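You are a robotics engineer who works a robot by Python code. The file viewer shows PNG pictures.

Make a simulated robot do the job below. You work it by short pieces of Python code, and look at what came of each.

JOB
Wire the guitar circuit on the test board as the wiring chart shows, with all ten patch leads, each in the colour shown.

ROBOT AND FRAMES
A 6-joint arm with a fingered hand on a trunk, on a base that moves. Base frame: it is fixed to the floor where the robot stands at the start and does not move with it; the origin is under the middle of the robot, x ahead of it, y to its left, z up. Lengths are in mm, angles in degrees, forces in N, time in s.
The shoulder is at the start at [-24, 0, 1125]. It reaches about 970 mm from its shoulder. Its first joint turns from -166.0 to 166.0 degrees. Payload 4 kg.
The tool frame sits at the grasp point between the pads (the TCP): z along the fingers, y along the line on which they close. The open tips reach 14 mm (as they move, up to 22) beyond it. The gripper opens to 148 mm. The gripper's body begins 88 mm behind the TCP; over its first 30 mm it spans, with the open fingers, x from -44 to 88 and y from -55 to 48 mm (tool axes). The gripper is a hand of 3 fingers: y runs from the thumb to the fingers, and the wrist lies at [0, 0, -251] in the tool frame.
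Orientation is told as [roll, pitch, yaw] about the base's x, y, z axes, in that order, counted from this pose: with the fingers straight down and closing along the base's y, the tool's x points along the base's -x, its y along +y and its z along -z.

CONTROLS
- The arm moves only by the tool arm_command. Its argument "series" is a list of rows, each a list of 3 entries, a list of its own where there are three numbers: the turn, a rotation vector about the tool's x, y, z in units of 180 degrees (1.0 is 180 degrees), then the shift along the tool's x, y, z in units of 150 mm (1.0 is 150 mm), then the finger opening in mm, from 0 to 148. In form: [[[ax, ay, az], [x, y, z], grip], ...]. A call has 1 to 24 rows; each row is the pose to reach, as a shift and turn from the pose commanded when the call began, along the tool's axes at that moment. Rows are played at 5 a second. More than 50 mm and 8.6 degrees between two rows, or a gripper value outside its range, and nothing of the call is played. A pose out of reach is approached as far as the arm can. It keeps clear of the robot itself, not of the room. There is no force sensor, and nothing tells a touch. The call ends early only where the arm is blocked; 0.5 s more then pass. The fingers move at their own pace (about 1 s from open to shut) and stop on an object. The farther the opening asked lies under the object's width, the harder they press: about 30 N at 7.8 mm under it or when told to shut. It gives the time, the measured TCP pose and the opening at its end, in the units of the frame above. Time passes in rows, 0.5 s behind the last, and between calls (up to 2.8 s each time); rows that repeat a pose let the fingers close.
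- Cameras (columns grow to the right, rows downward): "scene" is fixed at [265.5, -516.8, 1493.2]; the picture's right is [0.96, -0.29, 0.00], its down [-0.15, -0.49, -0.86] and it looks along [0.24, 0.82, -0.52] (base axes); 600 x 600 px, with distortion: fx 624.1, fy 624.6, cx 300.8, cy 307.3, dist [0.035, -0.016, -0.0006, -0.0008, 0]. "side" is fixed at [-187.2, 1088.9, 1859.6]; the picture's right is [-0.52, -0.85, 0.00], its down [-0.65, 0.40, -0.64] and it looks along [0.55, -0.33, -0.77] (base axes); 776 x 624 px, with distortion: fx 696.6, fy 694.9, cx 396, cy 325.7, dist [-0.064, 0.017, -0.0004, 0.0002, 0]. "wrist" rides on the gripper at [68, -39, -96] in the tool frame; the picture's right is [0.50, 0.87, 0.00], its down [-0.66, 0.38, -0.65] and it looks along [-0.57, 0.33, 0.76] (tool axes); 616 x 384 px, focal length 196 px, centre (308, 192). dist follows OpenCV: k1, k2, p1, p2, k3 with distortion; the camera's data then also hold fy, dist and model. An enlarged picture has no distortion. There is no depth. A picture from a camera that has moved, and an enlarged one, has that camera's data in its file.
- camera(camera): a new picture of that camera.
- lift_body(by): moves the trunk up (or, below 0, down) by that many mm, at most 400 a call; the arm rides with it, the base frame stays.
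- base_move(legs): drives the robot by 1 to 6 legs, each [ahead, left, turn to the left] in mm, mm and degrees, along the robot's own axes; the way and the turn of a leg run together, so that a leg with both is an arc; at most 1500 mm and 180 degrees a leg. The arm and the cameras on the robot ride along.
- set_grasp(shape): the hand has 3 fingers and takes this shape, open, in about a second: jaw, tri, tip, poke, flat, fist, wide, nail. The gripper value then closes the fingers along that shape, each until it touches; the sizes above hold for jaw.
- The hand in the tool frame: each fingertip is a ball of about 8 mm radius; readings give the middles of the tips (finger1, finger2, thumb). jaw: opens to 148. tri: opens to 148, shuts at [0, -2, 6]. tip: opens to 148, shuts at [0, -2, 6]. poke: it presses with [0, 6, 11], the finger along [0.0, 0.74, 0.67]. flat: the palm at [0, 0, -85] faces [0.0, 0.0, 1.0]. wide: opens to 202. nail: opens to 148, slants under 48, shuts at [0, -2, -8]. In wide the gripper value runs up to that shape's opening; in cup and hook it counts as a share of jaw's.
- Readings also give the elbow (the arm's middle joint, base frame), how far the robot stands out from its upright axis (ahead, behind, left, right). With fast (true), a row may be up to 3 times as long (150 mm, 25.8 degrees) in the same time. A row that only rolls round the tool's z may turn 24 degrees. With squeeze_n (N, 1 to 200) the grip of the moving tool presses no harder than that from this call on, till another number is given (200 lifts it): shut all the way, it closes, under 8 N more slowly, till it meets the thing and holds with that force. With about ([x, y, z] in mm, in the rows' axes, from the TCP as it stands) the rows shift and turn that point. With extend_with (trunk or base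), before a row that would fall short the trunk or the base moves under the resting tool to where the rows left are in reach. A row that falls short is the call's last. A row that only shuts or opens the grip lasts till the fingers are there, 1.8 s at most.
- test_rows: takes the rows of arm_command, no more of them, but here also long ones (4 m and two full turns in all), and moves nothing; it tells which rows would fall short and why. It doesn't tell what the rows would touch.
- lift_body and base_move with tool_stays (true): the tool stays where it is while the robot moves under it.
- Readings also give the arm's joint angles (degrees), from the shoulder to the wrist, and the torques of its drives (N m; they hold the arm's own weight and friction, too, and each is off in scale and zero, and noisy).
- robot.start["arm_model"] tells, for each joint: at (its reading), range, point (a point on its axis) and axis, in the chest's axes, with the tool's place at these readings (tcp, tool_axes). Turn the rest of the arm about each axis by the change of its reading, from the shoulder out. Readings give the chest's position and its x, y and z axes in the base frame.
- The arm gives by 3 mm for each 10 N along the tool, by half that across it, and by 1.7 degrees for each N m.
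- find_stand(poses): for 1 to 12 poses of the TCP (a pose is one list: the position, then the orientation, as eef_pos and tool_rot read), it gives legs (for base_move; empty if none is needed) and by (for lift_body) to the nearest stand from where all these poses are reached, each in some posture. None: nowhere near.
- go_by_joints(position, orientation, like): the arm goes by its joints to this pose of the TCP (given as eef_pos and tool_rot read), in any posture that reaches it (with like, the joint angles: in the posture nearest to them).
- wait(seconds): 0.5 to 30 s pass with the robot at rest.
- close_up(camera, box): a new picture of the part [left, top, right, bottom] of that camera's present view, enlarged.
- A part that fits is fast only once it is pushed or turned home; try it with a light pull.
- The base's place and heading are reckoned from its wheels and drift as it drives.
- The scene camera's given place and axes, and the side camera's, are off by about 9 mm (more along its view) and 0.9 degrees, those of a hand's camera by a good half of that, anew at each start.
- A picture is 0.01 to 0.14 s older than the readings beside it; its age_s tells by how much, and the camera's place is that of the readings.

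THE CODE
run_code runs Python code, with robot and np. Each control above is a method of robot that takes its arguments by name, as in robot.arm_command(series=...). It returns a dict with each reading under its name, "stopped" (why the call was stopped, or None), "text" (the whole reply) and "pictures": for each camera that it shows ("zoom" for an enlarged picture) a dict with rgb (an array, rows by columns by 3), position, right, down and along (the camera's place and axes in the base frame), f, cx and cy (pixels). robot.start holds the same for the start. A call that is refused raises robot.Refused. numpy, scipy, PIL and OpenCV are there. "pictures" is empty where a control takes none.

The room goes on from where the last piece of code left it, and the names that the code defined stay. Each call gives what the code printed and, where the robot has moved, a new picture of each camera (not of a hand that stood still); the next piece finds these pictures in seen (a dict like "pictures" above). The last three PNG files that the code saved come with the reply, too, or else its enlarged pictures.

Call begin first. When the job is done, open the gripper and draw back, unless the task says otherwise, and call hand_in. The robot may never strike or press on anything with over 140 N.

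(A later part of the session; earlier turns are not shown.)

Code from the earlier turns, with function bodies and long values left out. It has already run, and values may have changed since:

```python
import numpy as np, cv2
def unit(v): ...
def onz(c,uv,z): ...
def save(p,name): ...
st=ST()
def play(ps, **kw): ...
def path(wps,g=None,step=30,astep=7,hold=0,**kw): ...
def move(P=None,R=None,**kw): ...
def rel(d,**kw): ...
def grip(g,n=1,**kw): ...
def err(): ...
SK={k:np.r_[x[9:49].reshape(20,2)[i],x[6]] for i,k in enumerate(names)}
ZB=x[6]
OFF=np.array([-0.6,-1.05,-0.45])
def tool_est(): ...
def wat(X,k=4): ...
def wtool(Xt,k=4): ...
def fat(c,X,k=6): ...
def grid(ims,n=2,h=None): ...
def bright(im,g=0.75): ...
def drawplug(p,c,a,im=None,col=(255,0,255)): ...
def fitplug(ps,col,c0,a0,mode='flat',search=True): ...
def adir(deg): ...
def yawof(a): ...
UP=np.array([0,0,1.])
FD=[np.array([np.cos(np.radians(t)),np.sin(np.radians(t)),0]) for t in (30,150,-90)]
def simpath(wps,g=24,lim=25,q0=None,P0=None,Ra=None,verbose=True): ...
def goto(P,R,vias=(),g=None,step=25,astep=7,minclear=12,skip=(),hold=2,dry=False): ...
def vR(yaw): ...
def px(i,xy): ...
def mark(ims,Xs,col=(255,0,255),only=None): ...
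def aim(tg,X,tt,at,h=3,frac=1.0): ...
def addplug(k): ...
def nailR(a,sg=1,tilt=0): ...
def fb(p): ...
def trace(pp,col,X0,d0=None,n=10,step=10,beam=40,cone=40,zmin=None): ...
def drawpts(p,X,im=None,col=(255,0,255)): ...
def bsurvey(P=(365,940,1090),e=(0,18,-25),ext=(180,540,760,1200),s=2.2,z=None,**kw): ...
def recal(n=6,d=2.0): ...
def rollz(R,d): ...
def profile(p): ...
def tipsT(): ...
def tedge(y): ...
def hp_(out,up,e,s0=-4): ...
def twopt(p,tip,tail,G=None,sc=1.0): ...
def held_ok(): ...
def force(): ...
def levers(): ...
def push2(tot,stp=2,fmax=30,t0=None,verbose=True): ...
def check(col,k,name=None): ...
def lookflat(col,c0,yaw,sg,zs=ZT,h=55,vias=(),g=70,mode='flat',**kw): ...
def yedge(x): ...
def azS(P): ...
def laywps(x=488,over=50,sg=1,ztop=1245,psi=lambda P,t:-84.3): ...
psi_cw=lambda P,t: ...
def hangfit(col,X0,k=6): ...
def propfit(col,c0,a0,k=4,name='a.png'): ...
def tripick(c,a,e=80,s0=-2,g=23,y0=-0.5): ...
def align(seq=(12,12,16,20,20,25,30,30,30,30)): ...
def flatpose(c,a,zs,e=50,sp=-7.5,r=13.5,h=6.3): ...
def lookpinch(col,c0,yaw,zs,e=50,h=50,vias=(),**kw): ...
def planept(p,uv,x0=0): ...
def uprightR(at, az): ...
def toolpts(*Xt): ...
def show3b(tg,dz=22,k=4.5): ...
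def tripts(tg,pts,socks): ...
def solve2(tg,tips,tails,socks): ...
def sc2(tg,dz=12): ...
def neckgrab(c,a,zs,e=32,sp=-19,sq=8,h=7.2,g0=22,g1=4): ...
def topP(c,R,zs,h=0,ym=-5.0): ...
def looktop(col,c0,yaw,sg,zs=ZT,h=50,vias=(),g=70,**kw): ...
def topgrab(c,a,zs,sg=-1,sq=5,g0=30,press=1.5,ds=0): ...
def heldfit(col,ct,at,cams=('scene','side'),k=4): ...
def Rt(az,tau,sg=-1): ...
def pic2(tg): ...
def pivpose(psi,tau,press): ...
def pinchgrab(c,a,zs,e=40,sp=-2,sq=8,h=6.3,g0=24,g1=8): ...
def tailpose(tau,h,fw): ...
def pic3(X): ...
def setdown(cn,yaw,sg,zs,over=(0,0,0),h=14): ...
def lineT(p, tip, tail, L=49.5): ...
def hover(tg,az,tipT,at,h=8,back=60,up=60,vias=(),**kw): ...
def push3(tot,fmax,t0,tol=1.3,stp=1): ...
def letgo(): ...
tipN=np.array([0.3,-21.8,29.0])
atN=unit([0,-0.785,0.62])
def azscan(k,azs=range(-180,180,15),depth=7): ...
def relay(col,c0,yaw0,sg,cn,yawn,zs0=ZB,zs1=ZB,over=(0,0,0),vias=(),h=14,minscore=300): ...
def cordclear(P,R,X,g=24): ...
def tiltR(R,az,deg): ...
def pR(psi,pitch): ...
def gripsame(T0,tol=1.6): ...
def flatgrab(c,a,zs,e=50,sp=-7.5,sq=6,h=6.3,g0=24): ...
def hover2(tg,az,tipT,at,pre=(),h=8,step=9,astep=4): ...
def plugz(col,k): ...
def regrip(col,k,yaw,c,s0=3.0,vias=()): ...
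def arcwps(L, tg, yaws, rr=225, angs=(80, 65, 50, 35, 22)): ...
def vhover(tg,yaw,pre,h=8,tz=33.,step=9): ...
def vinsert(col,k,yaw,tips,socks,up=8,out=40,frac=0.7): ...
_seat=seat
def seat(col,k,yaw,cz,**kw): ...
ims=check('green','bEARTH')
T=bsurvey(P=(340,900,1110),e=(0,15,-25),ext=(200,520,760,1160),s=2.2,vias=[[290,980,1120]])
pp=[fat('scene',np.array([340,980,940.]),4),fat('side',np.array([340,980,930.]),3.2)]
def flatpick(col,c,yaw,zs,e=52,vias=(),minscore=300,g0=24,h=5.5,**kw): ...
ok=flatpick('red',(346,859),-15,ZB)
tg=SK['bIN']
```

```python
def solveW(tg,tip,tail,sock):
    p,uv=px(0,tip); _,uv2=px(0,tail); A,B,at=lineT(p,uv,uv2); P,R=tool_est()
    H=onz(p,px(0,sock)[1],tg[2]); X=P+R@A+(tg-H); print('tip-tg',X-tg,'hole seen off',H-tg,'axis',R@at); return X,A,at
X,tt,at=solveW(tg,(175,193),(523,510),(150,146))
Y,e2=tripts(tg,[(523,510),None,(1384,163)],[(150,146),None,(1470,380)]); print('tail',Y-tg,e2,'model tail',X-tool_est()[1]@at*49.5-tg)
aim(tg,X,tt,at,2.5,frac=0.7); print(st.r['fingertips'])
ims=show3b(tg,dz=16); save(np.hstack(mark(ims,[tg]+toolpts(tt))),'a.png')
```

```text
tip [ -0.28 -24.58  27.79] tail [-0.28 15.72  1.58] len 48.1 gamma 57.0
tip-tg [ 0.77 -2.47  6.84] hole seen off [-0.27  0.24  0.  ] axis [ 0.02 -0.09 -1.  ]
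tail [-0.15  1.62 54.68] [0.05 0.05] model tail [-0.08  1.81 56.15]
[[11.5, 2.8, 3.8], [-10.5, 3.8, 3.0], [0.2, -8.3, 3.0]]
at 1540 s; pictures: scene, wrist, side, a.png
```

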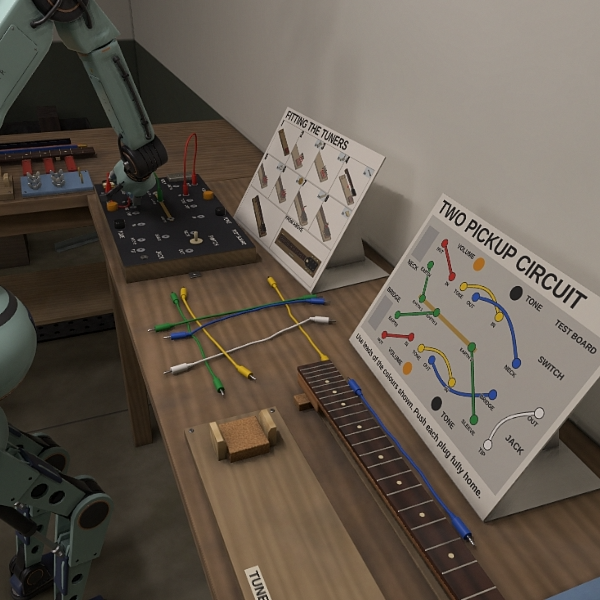

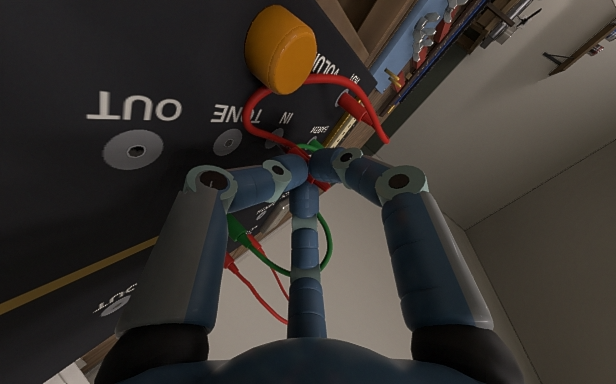

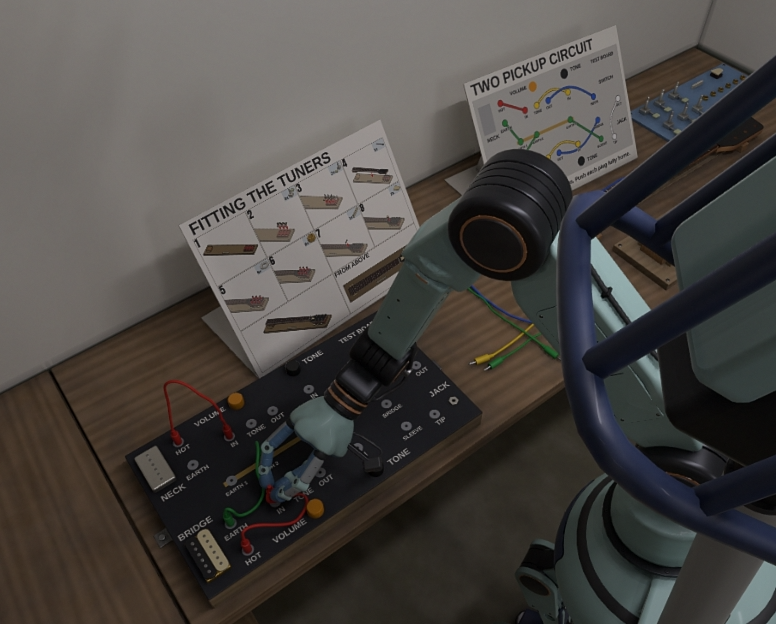

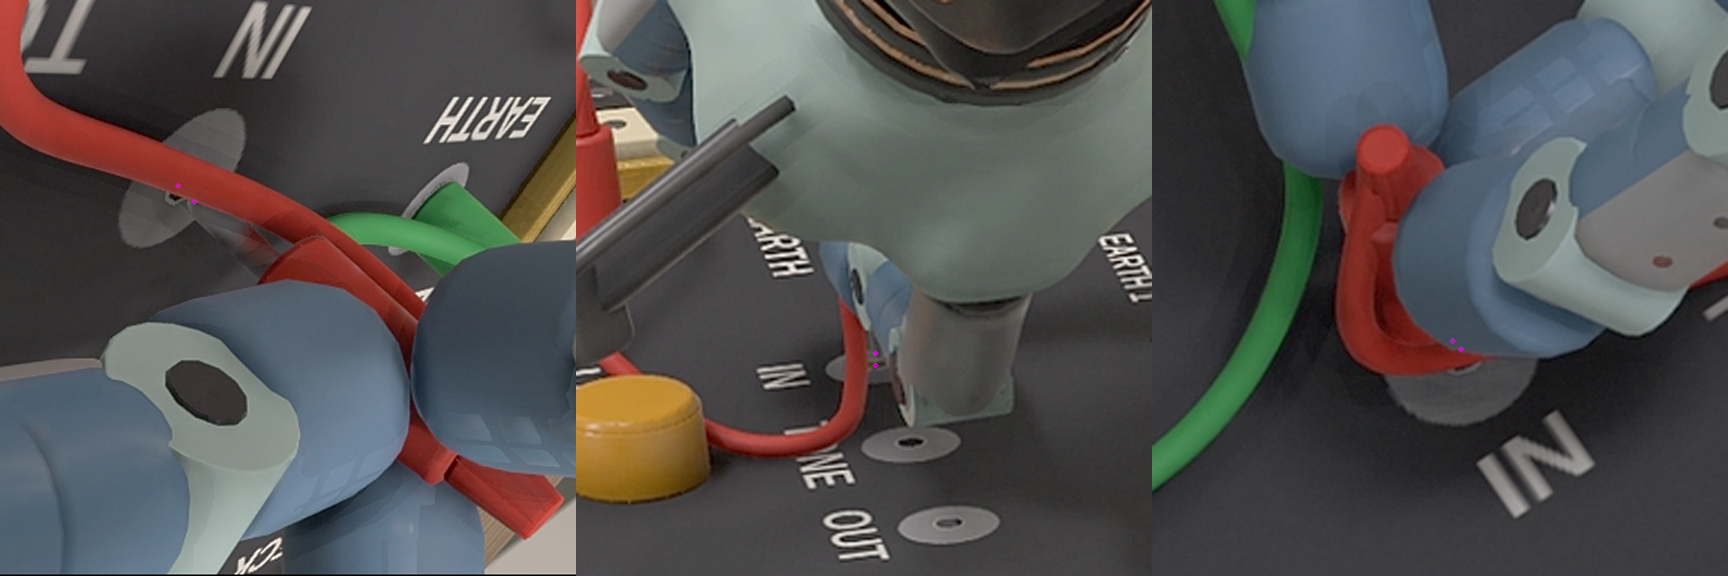

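```python
X,tt,at=solveW(tg,(191,204),(542,520),(182,178))
aim(tg,X,tt,at,1.5,frac=0)
t0=force(); F,dv=push3(3,3.0,t0,2); F,dv=push3(5,3.8,t0,1.5)
ims=show3b(tg,dz=14); save(np.hstack(ims),'a.png'); print(st.r['fingertips'])
```

```text
tip [ -0.33 -24.77  27.07] tail [-0.33 15.76  1.39] len 48.0 gamma 57.6
tip-tg [ 1.35 -0.1   2.4 ] hole seen off [-0.91 -0.05  0.  ] axis [ 0.01 -0.03 -1.  ]
-1 z 938.6 F 2.1 dtips 1.7 | -2 z 938.1 F 2.1 dtips 1.8 | -3 z 934.8 F -0.8 dtips 2.4 | 
-1 z 935.5 F -0.5 dtips 0.5 | -2 z 933.3 F 1.4 dtips 1.1 | -3 z 932.0 F -1.3 dtips 3.1 | 
[[7.1, 2.7, 2.7], [-7.0, 3.6, 4.4], [0.2, -8.3, 3.0]]
at 1545 s; pictures: scene, wrist, side, a.png
```

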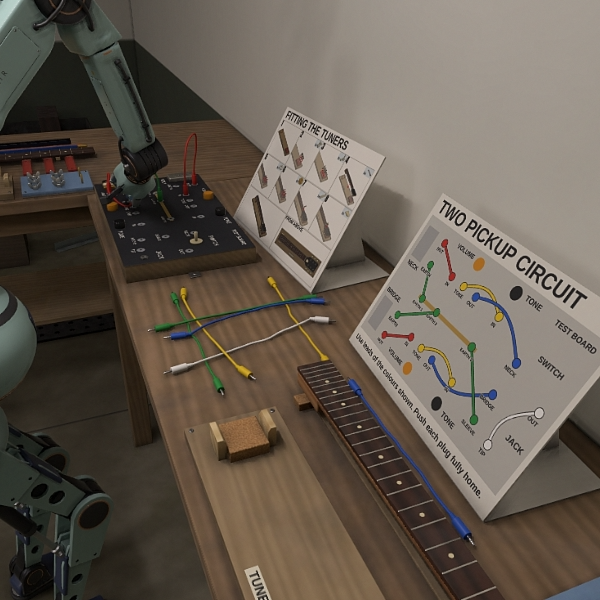

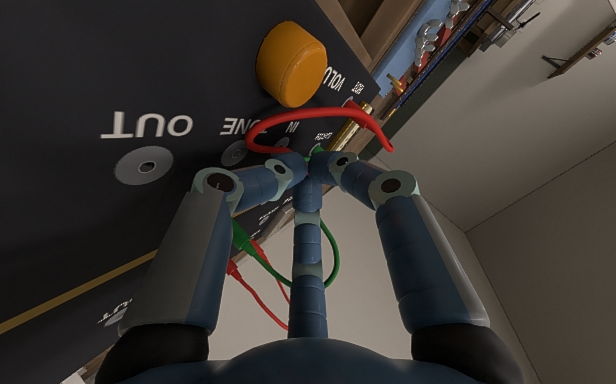

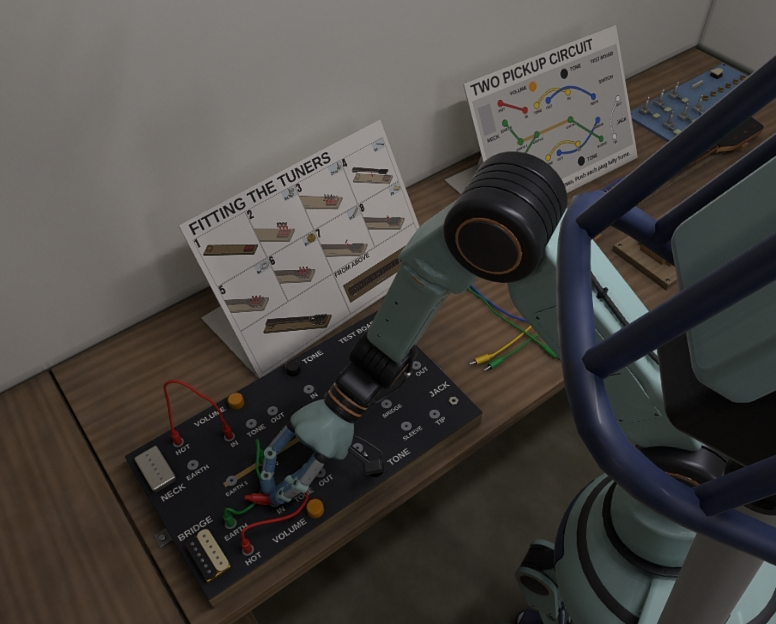

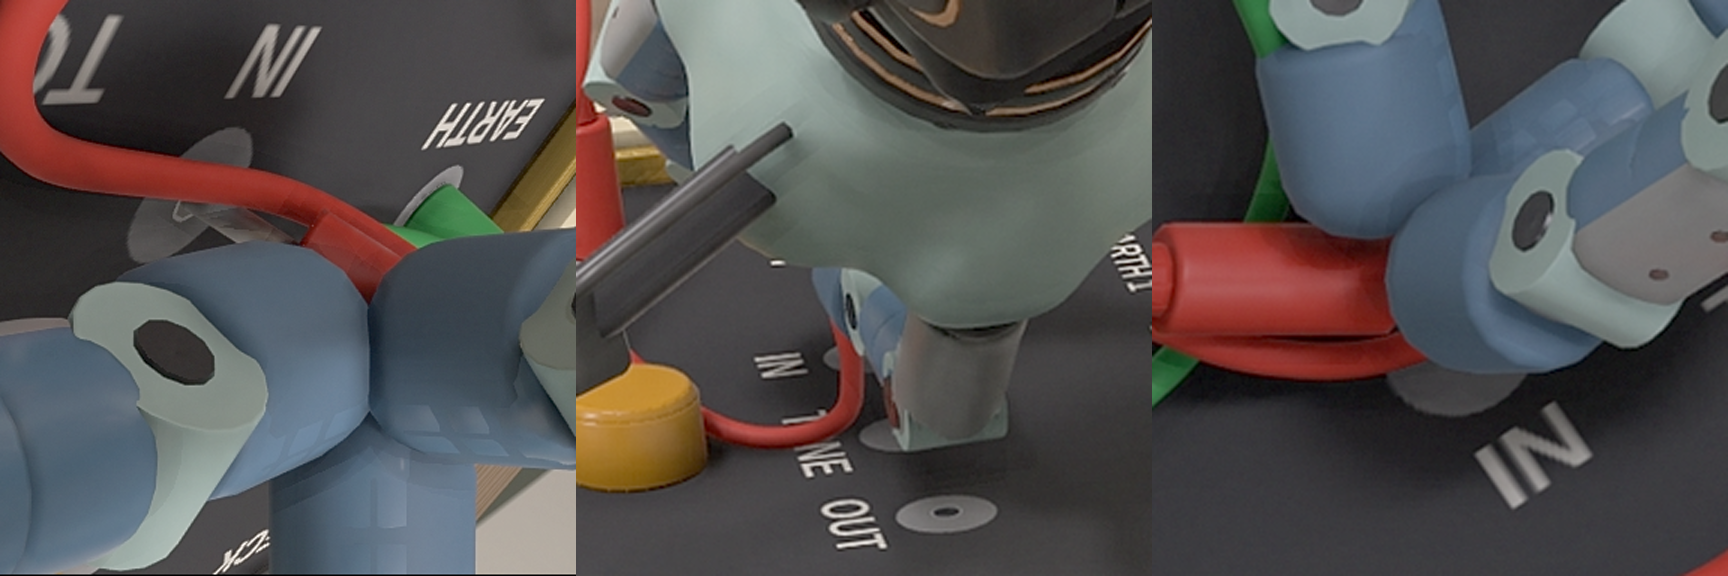

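```python
R=st.Rc
move(st.Pc-R[:,2]*25+UP*8,step=6); move(st.Pc+UP*45,step=10,g=50,hold=2)
c,a,s=propfit('red',tg+[5,20,16],unit(np.array([-0.2,-0.75,-0.6])))
pp=[fat('scene',np.array([300,1030,930.]),6),fat('side',np.array([300,1030,920.]),6),wat(tg+[0,10,15],3)]
save(grid([bright(p) for p in pp],3,500),'b.png')
```

```text
prop c [ 296.23 1035.49  916.42] a [-0.78 -0.33 -0.53] lean 32.1 yaw -157.1 tip z 41.59648935043981 out -368.7 score 408
at 1551 s; pictures: scene, wrist, side, a.png, b.png
```

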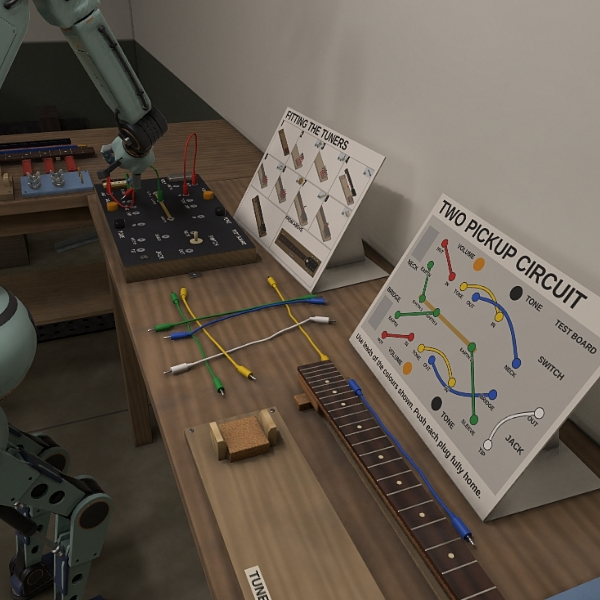

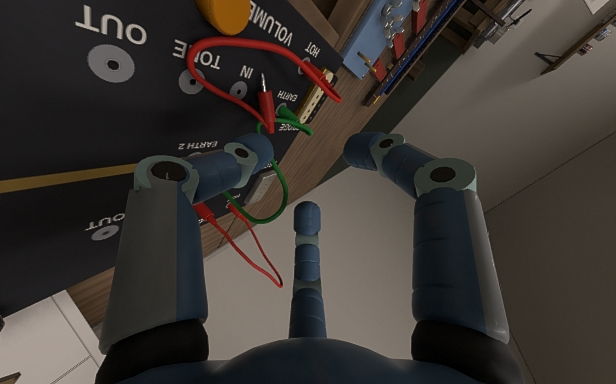

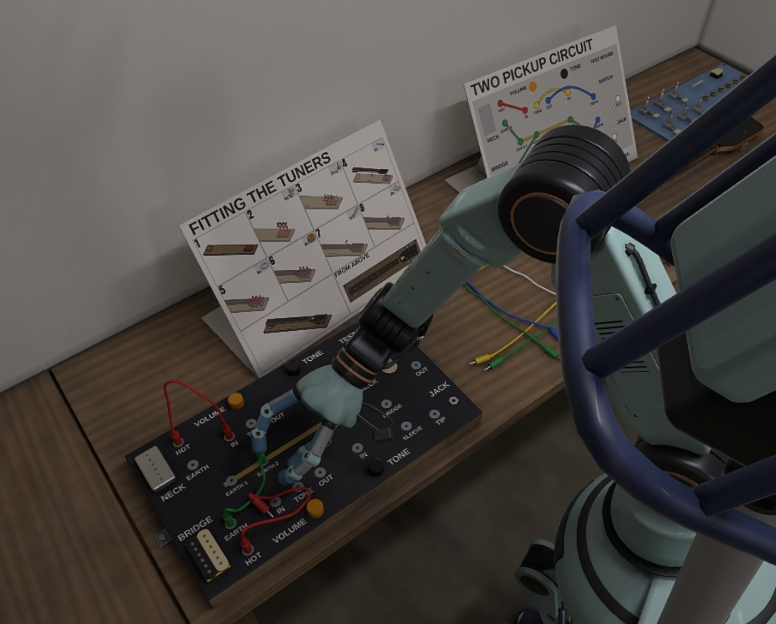

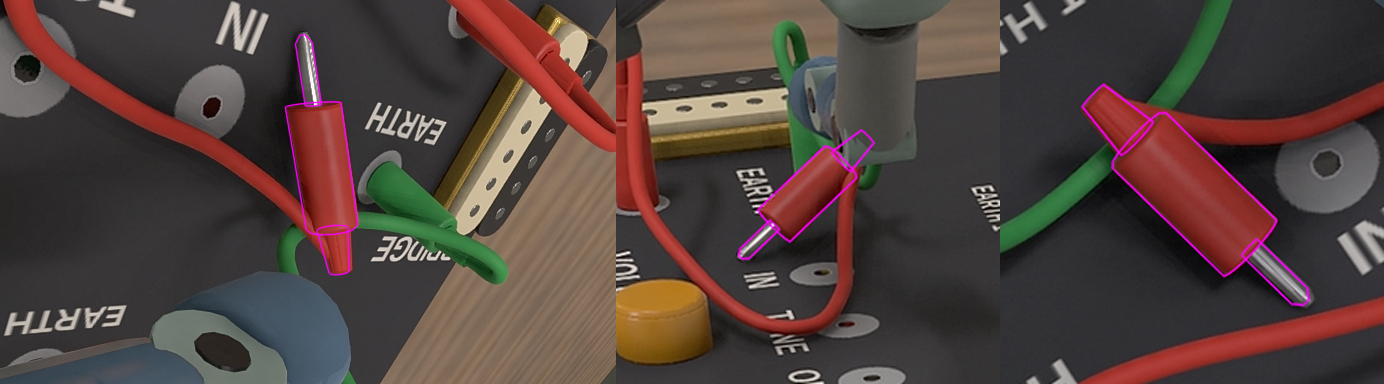

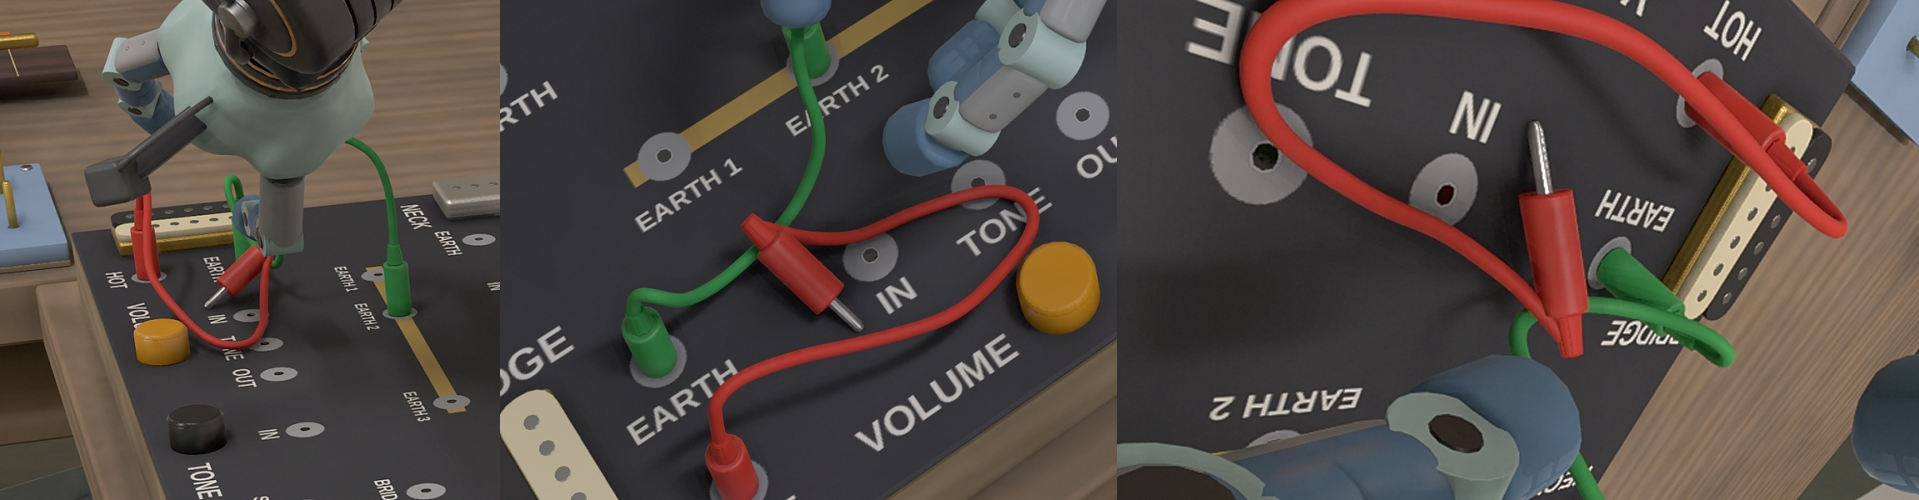

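```python
cP,aP=c.copy(),a.copy()
pw=wat(tg+[0,10,15],2.2)
goto([330,930,1080],tiltR(vR(20),-90,25),g=100)
pp=[fb(fat('scene',np.array([300,1030,940.]),5)),fb(fat('side',np.array([300,1030,930.]),4.5)),pw,wat(np.array([305,1030,930.]),2.2)]
def T3(r): return r[0] if isinstance(r,tuple) else r
Xr=T3(trace(pp,'red',SK['bHOT']+[0,0,37],UP,n=24,step=10,cone=55))
Xg=T3(trace(pp,'green',SK['E2']+[0,0,37],UP,n=24,step=10,cone=55))
print(np.round(Xr).tolist()); print(np.round(Xg).tolist())
save(grid([drawpts(p,np.vstack([Xr,Xg])) for p in pp],2,500),'a.png')
```

```text
ok end q [ -5.04   5.1    0.   113.55  29.69  42.95 -95.64] {}
[[251.0, 1079.0, 938.0], [253.0, 1077.0, 948.0], [254.0, 1070.0, 955.0], [254.0, 1061.0, 958.0], [253.0, 1051.0, 955.0], [252.0, 1042.0, 951.0], [253.0, 1034.0, 945.0], [252.0, 1026.0, 939.0], [252.0, 1017.0, 935.0], [252.0, 1008.0, 930.0], [254.0, 999.0, 925.0], [258.0, 991.0, 921.0], [262.0, 983.0, 917.0], [267.0, 975.0, 913.0], [273.0, 968.0, 910.0], [282.0, 964.0, 907.0], [291.0, 966.0, 904.0], [297.0, 974.0, 903.0], [300.0, 984.0, 904.0], [302.0, 994.0, 903.0], [303.0, 1004.0, 904.0], [303.0, 1014.0, 905.0], [305.0, 1023.0, 910.0], [307.0, 1031.0, 914.0], [308.0, 1040.0, 919.0]]
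[[369.0, 1000.0, 938.0], [369.0, 1001.0, 948.0], [369.0, 1000.0, 958.0], [368.0, 999.0, 968.0], [366.0, 997.0, 978.0], [361.0, 997.0, 986.0], [353.0, 996.0, 992.0], [344.0, 999.0, 995.0], [336.0, 1005.0, 993.0], [329.0, 1009.0, 986.0], [326.0, 1012.0, 977.0], [323.0, 1012.0, 968.0], [320.0, 1012.0, 958.0], [317.0, 1013.0, 948.0], [316.0, 1017.0, 939.0], [315.0, 1021.0, 930.0], [314.0, 1028.0, 923.0], [314.0, 1036.0, 917.0], [314.0, 1044.0, 912.0], [315.0, 1049.0, 903.0], [317.0, 1054.0, 895.0], [320.0, 1061.0, 888.0], [324.0, 1068.0, 881.0], [330.0, 1075.0, 879.0], [335.0, 1083.0, 876.0]]
at 1553 s; pictures: scene, wrist, side, a.png
```

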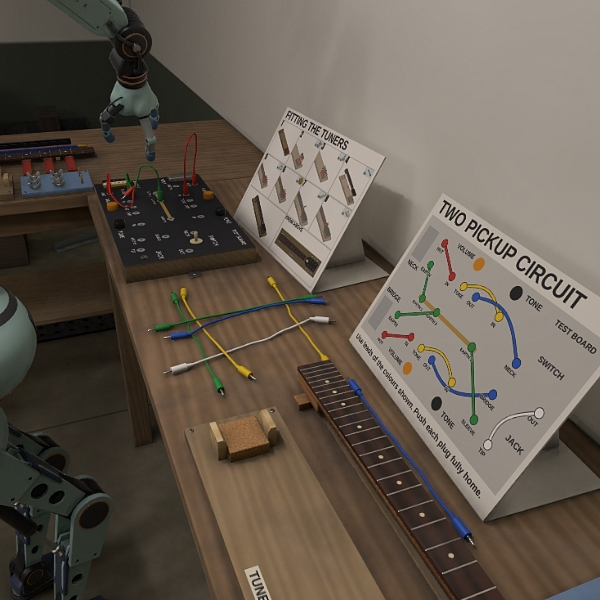

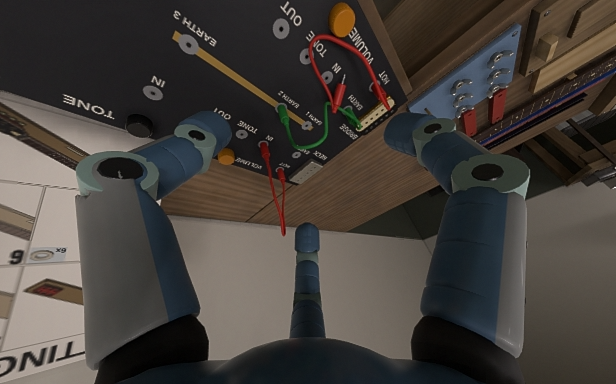

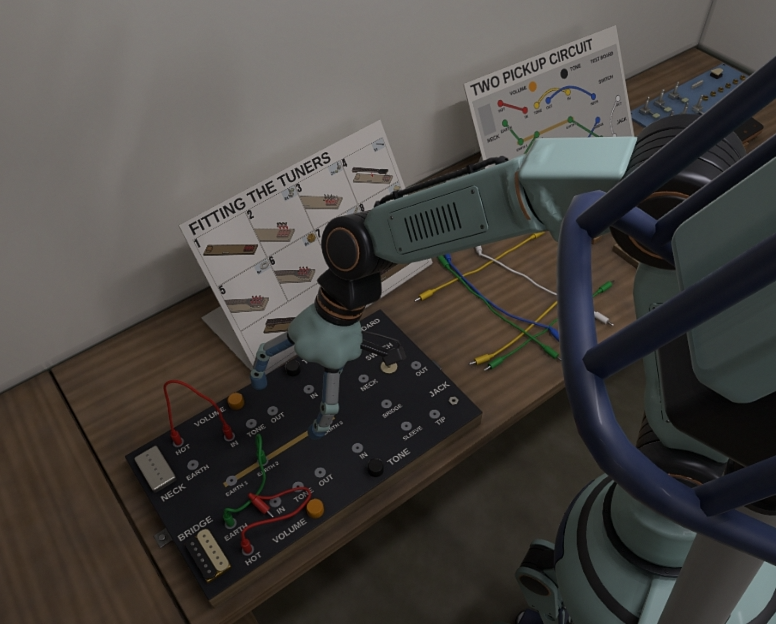

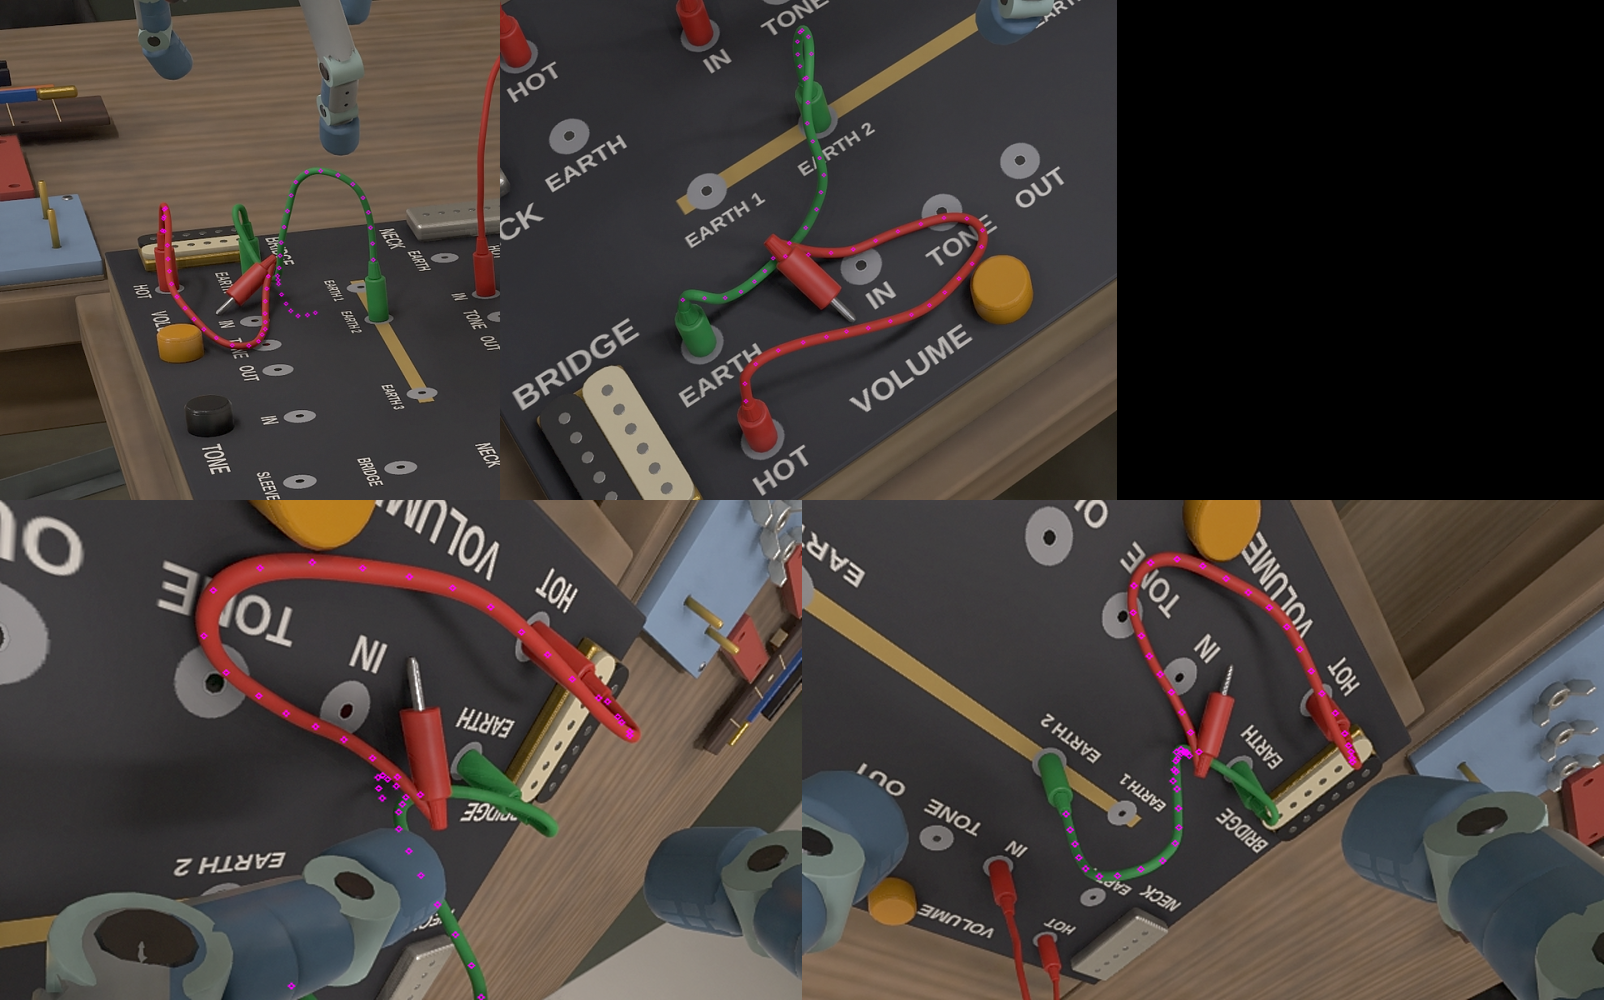

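```python
R=vR(270); P=np.array([252,1022,926.])
goto(P+[0,0,75],R,g=34,vias=[[270,960,1080]]); move(P-OFF,step=6,hold=1)
grip(4,5,squeeze_n=3); print(st.r['fingertips'])
i0=bright(wtool([0,0,0],3))
t0=force()
for Pn,yw in (([255,1000,955],272),([270,965,985],278),([295,925,1000],285)):
    move(np.array(Pn,float),vR(yw),step=6,hold=1); print(st.r['fingertips'],((force()-t0)/levers()).round(1),(err()[0]-OFF).round(1))
play([(st.Pc,st.Rc,4)]*4)
pp=[fat('scene',np.array([290,950,950.]),4),fat('side',np.array([290,970,940.]),3.5)]
save(grid([i0]+[bright(p) for p in pp],3,500),'a.png')
```

```text
ok end q [-29.83  22.37   0.    98.65  -4.8   52.4   62.06] {}
[[9.3, 5.3, 5.8], [-8.7, 5.5, 6.3], [0.4, -10.0, 6.4]]
[[9.3, 5.3, 5.8], [-8.7, 5.5, 6.3], [0.4, -10.0, 6.4]] [ 3.  -0.6] [-0.5  0.2 -0.7]
[[9.3, 5.3, 5.8], [-8.7, 5.5, 6.3], [0.4, -10.0, 6.4]] [ 5.9 -2.3] [-0.3  0.9 -0. ]
[[8.0, 5.8, 6.0], [-8.7, 5.5, 6.3], [0.4, -10.0, 6.4]] [ 5.8 -1.5] [-0.4  1.1 -0.6]
at 1571 s; pictures: scene, wrist, side, a.png
```

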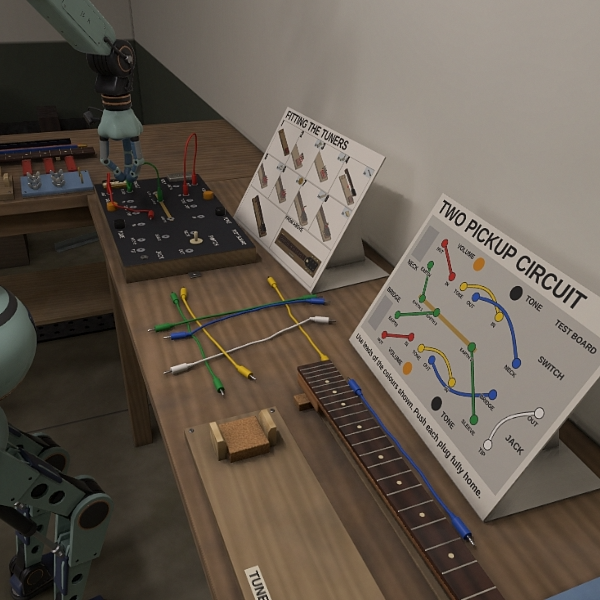

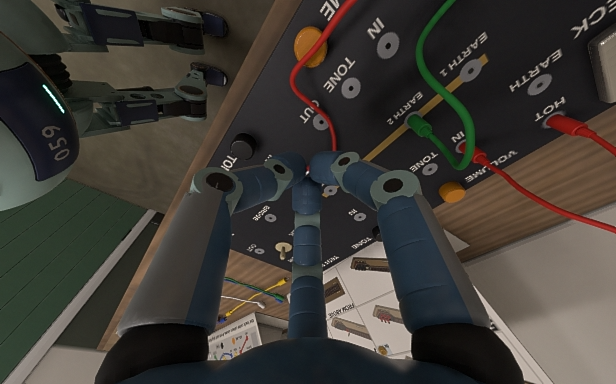

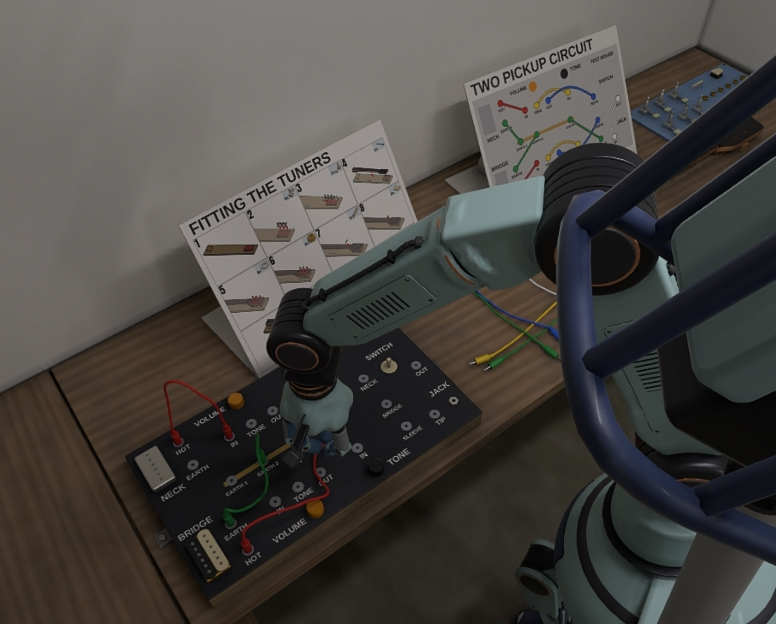

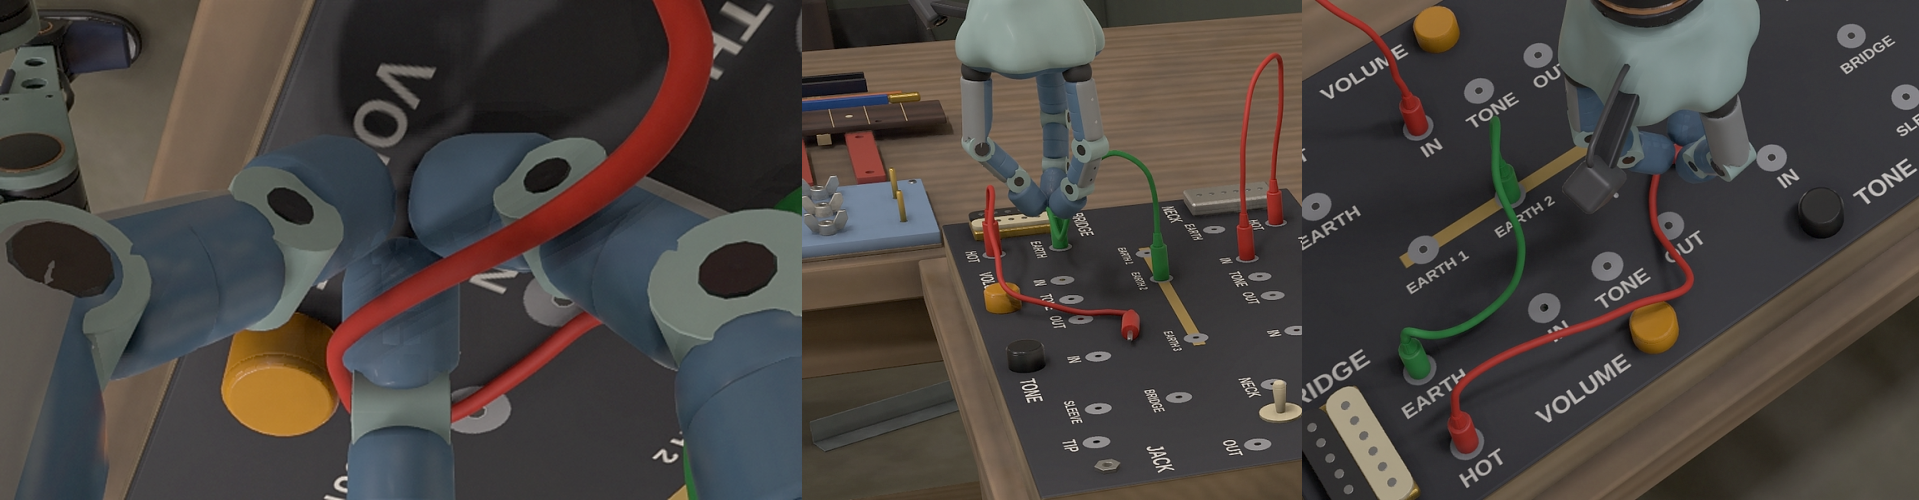

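```python
move(st.Pc+[0,0,40],step=12,g=60)
T=bsurvey(P=(340,900,1090),e=(0,15,-25),ext=(220,460,820,1120),s=2.6)
save(T[1],'a.png')
```

```text
ok end q [ -5.2   15.08   0.    94.23  12.93  71.18 -35.34] {}
at 1576 s; pictures: scene, wrist, side, a.png
```

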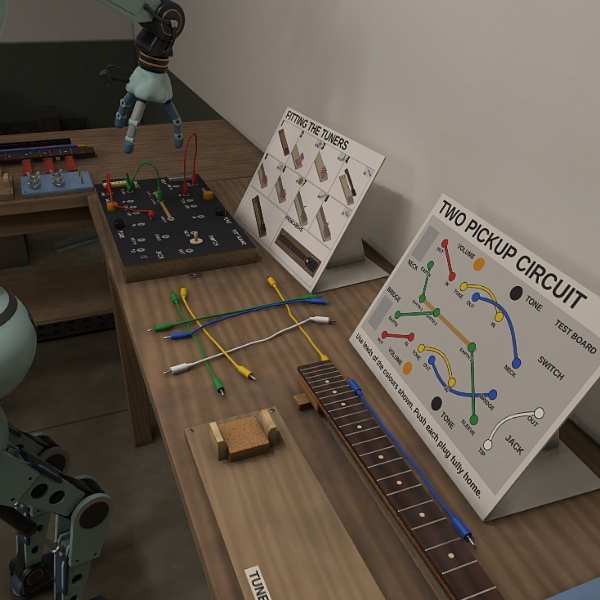

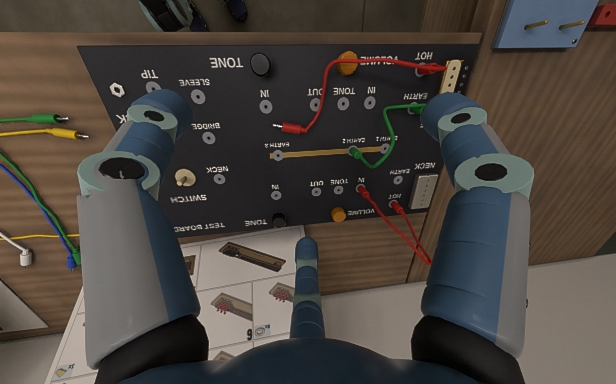

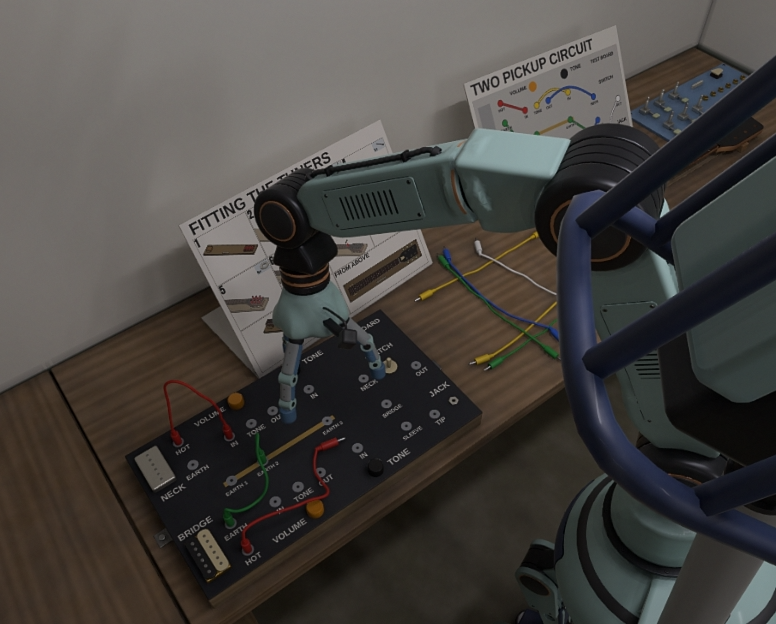

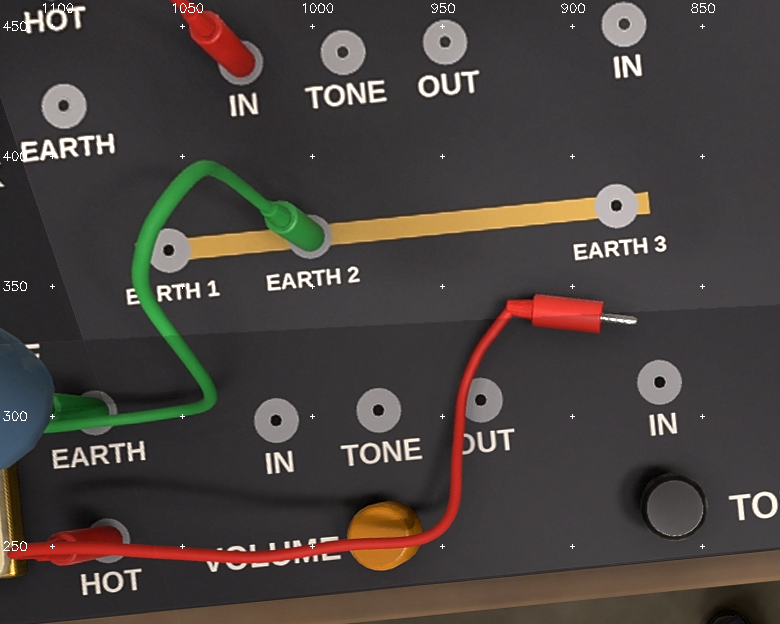

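```python
for sg in (1,-1): print(sg,(nailR(adir(-96),sg)@FD[2]).round(2))
sg=1 if (nailR(adir(-96),1)@FD[2])[0]<0 else -1
c,a=relay('red',(339,902),-96,sg,(331,856),-72)
azscan('btIN',range(-110,-40,15),5)
```

```text
1 [ 0.99 -0.1   0.  ]
-1 [-0.99  0.1   0.  ]
  ok end q [-11.9   20.8    0.   107.19  -2.25  44.52  48.92] {}
plug [338.58 899.99 907.11] yaw -96.6 score 385 {'board': (9.6, 'f1')} q [-11.8  20.8   0.  107.3  -2.2  44.6  49. ] [-1.02 -1.26 -0.31]
down [-0.49  1.2   1.89] [8.07 7.87 8.53]
shut 15.8 [[12.3, 7.7, 4.9], [-9.8, 7.2, 4.0], [-0.2, -14.7, 6.2]] [-0.59  1.2   1.39] [8.76 9.66 7.54]
  ok end q [ -8.17  22.14   0.   115.96  -1.93  34.33  21.22] {'board': (10.5, 'f2'), 'knobs': (20.8, 'f2')}
[[12.7, 6.7, 5.5], [-11.4, 7.1, 4.7], [-0.1, -15.0, 4.2]]
laid [324.2  858.69 907.11] -86.39806089541517 431.8738973607989
-95 [[16, 139, 101, 52, -168], [16, 139, -79, -52, 12]] {'board': (8.4, 'f2'), 'knobs': (21.7, 'tip0')}
-80 [[18, 130, 81, 55, -161], [18, 130, -99, -55, 19]] {'board': (8.4, 'f2'), 'knobs': (21.8, 'tip0')}
-65 [[17, 120, 64, 61, -156], [17, 120, -116, -61, 24]] {'board': (8.4, 'f2')}
-50 [[15, 109, 52, 68, -154], [15, 109, -128, -68, 26]] {'board': (8.4, 'f2')}
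at 1591 s; pictures: scene, wrist, side, a.png, b.png
```

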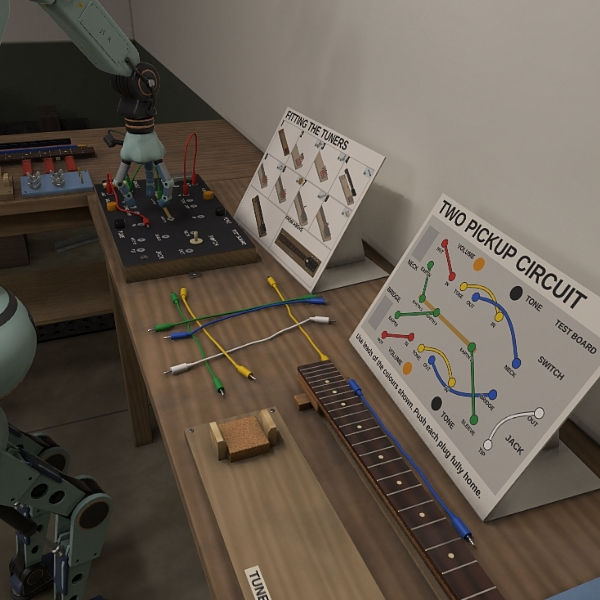

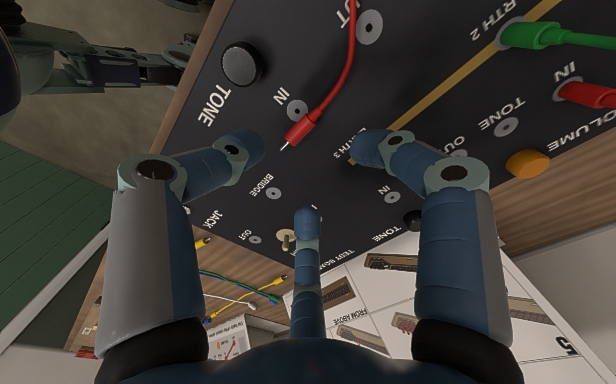

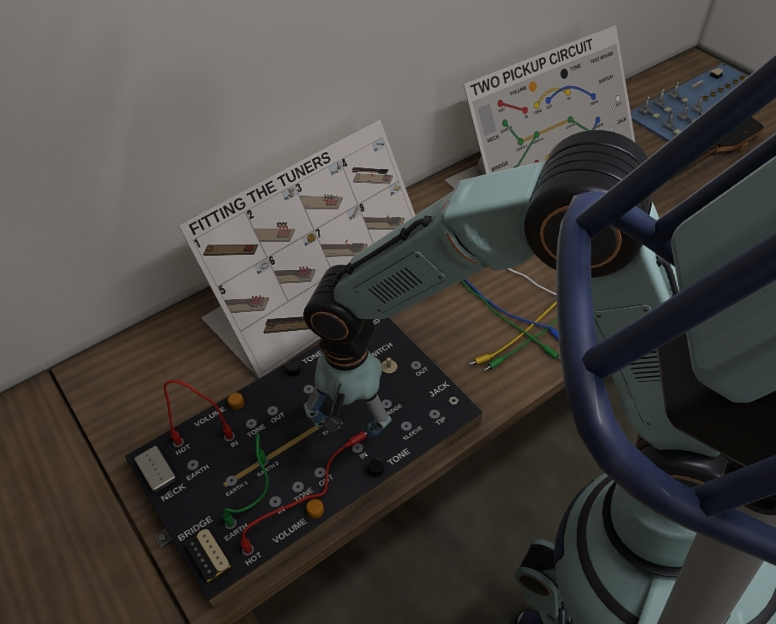

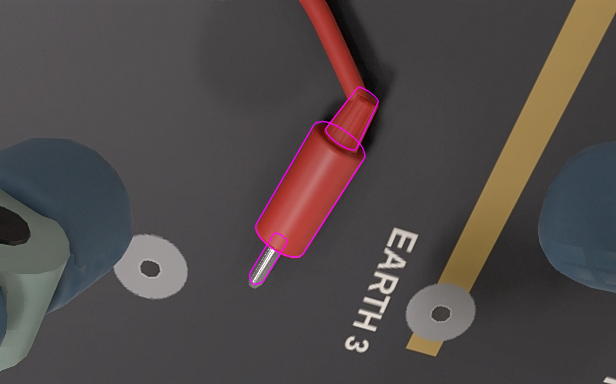

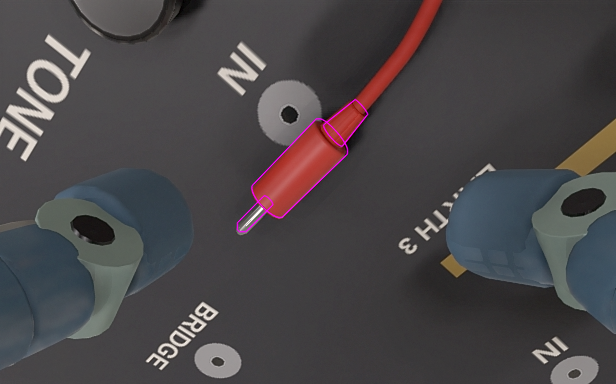

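```python
def hover2(tg,az,tipT,at,pre=(),h=8,step=10,astep=6,rc=False):
    Rv=uprightR(at,az); Pv=tg+[0,0,h]-Rv@tipT
    wps=list(pre)+[(Pv+UP*14-OFF,Rv),(Pv-OFF,Rv)]; ok,q,w,qs=simpath(wps,10); assert ok
    path(wps,step=step,astep=astep,hold=1)
    print(st.r['fingertips'],(err()[0]-OFF).round(1),st.q)
    ims=show3b(tg,dz=22); save(np.hstack(mark(ims,[tg]+toolpts(tipT,tipT-at*49.5))),'a.png'); return True
ok=flatpick('red',c[:2],yawof(a),ZB,h=5.0); print(ok)
tg=SK['btIN']
if ok: hover2(tg,-72,tipN,unit(atN),[(np.array([320,868,950.]),pR(-78,40))])
```

```text
ok end q [-24.57  35.38   0.    90.59 -26.31  79.95 -26.45] {}
plug [323.31 858.39 907.11] yaw -85.8 score 376 {'board': (1.5, 'f0'), 'knobs': (16.4, 'f0')} q [-24.6  35.5   0.   90.6 -26.4  79.9 -26.1]
recal [-1.22  0.87 -0.92] [0.45 1.03 0.43] [-0.01 -0.3  -0.15] [0.08 0.1  0.05]
again [322.55 859.56 907.11] -85.77306560465776
bias [ 0.6 -0.5  0.9] tips z [ 7.2  6.9 24. ]
shut [[12.2, 4.9, 4.1], [-11.9, 4.3, 4.1], [-0.4, -11.1, 3.4]] tips z [ 8.1  8.4 18.4]
lifted [[12.2, 4.9, 4.1], [-11.9, 4.3, 4.1], [-0.4, -11.1, 3.4]]
True
  ok end q [  17.75   27.55    0.    124.43   70.48   58.65 -155.99] {'board': (21.9, 'f2')}
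[[11.0, 4.8, 4.2], [-11.9, 4.3, 4.1], [-0.3, -10.2, 3.8]] [ 0.6 -1.5  0.8] [  18.    27.4    0.   124.4   70.3   58.7 -155.6]
at 1611 s; pictures: scene, wrist, side, b.png, a.png
```

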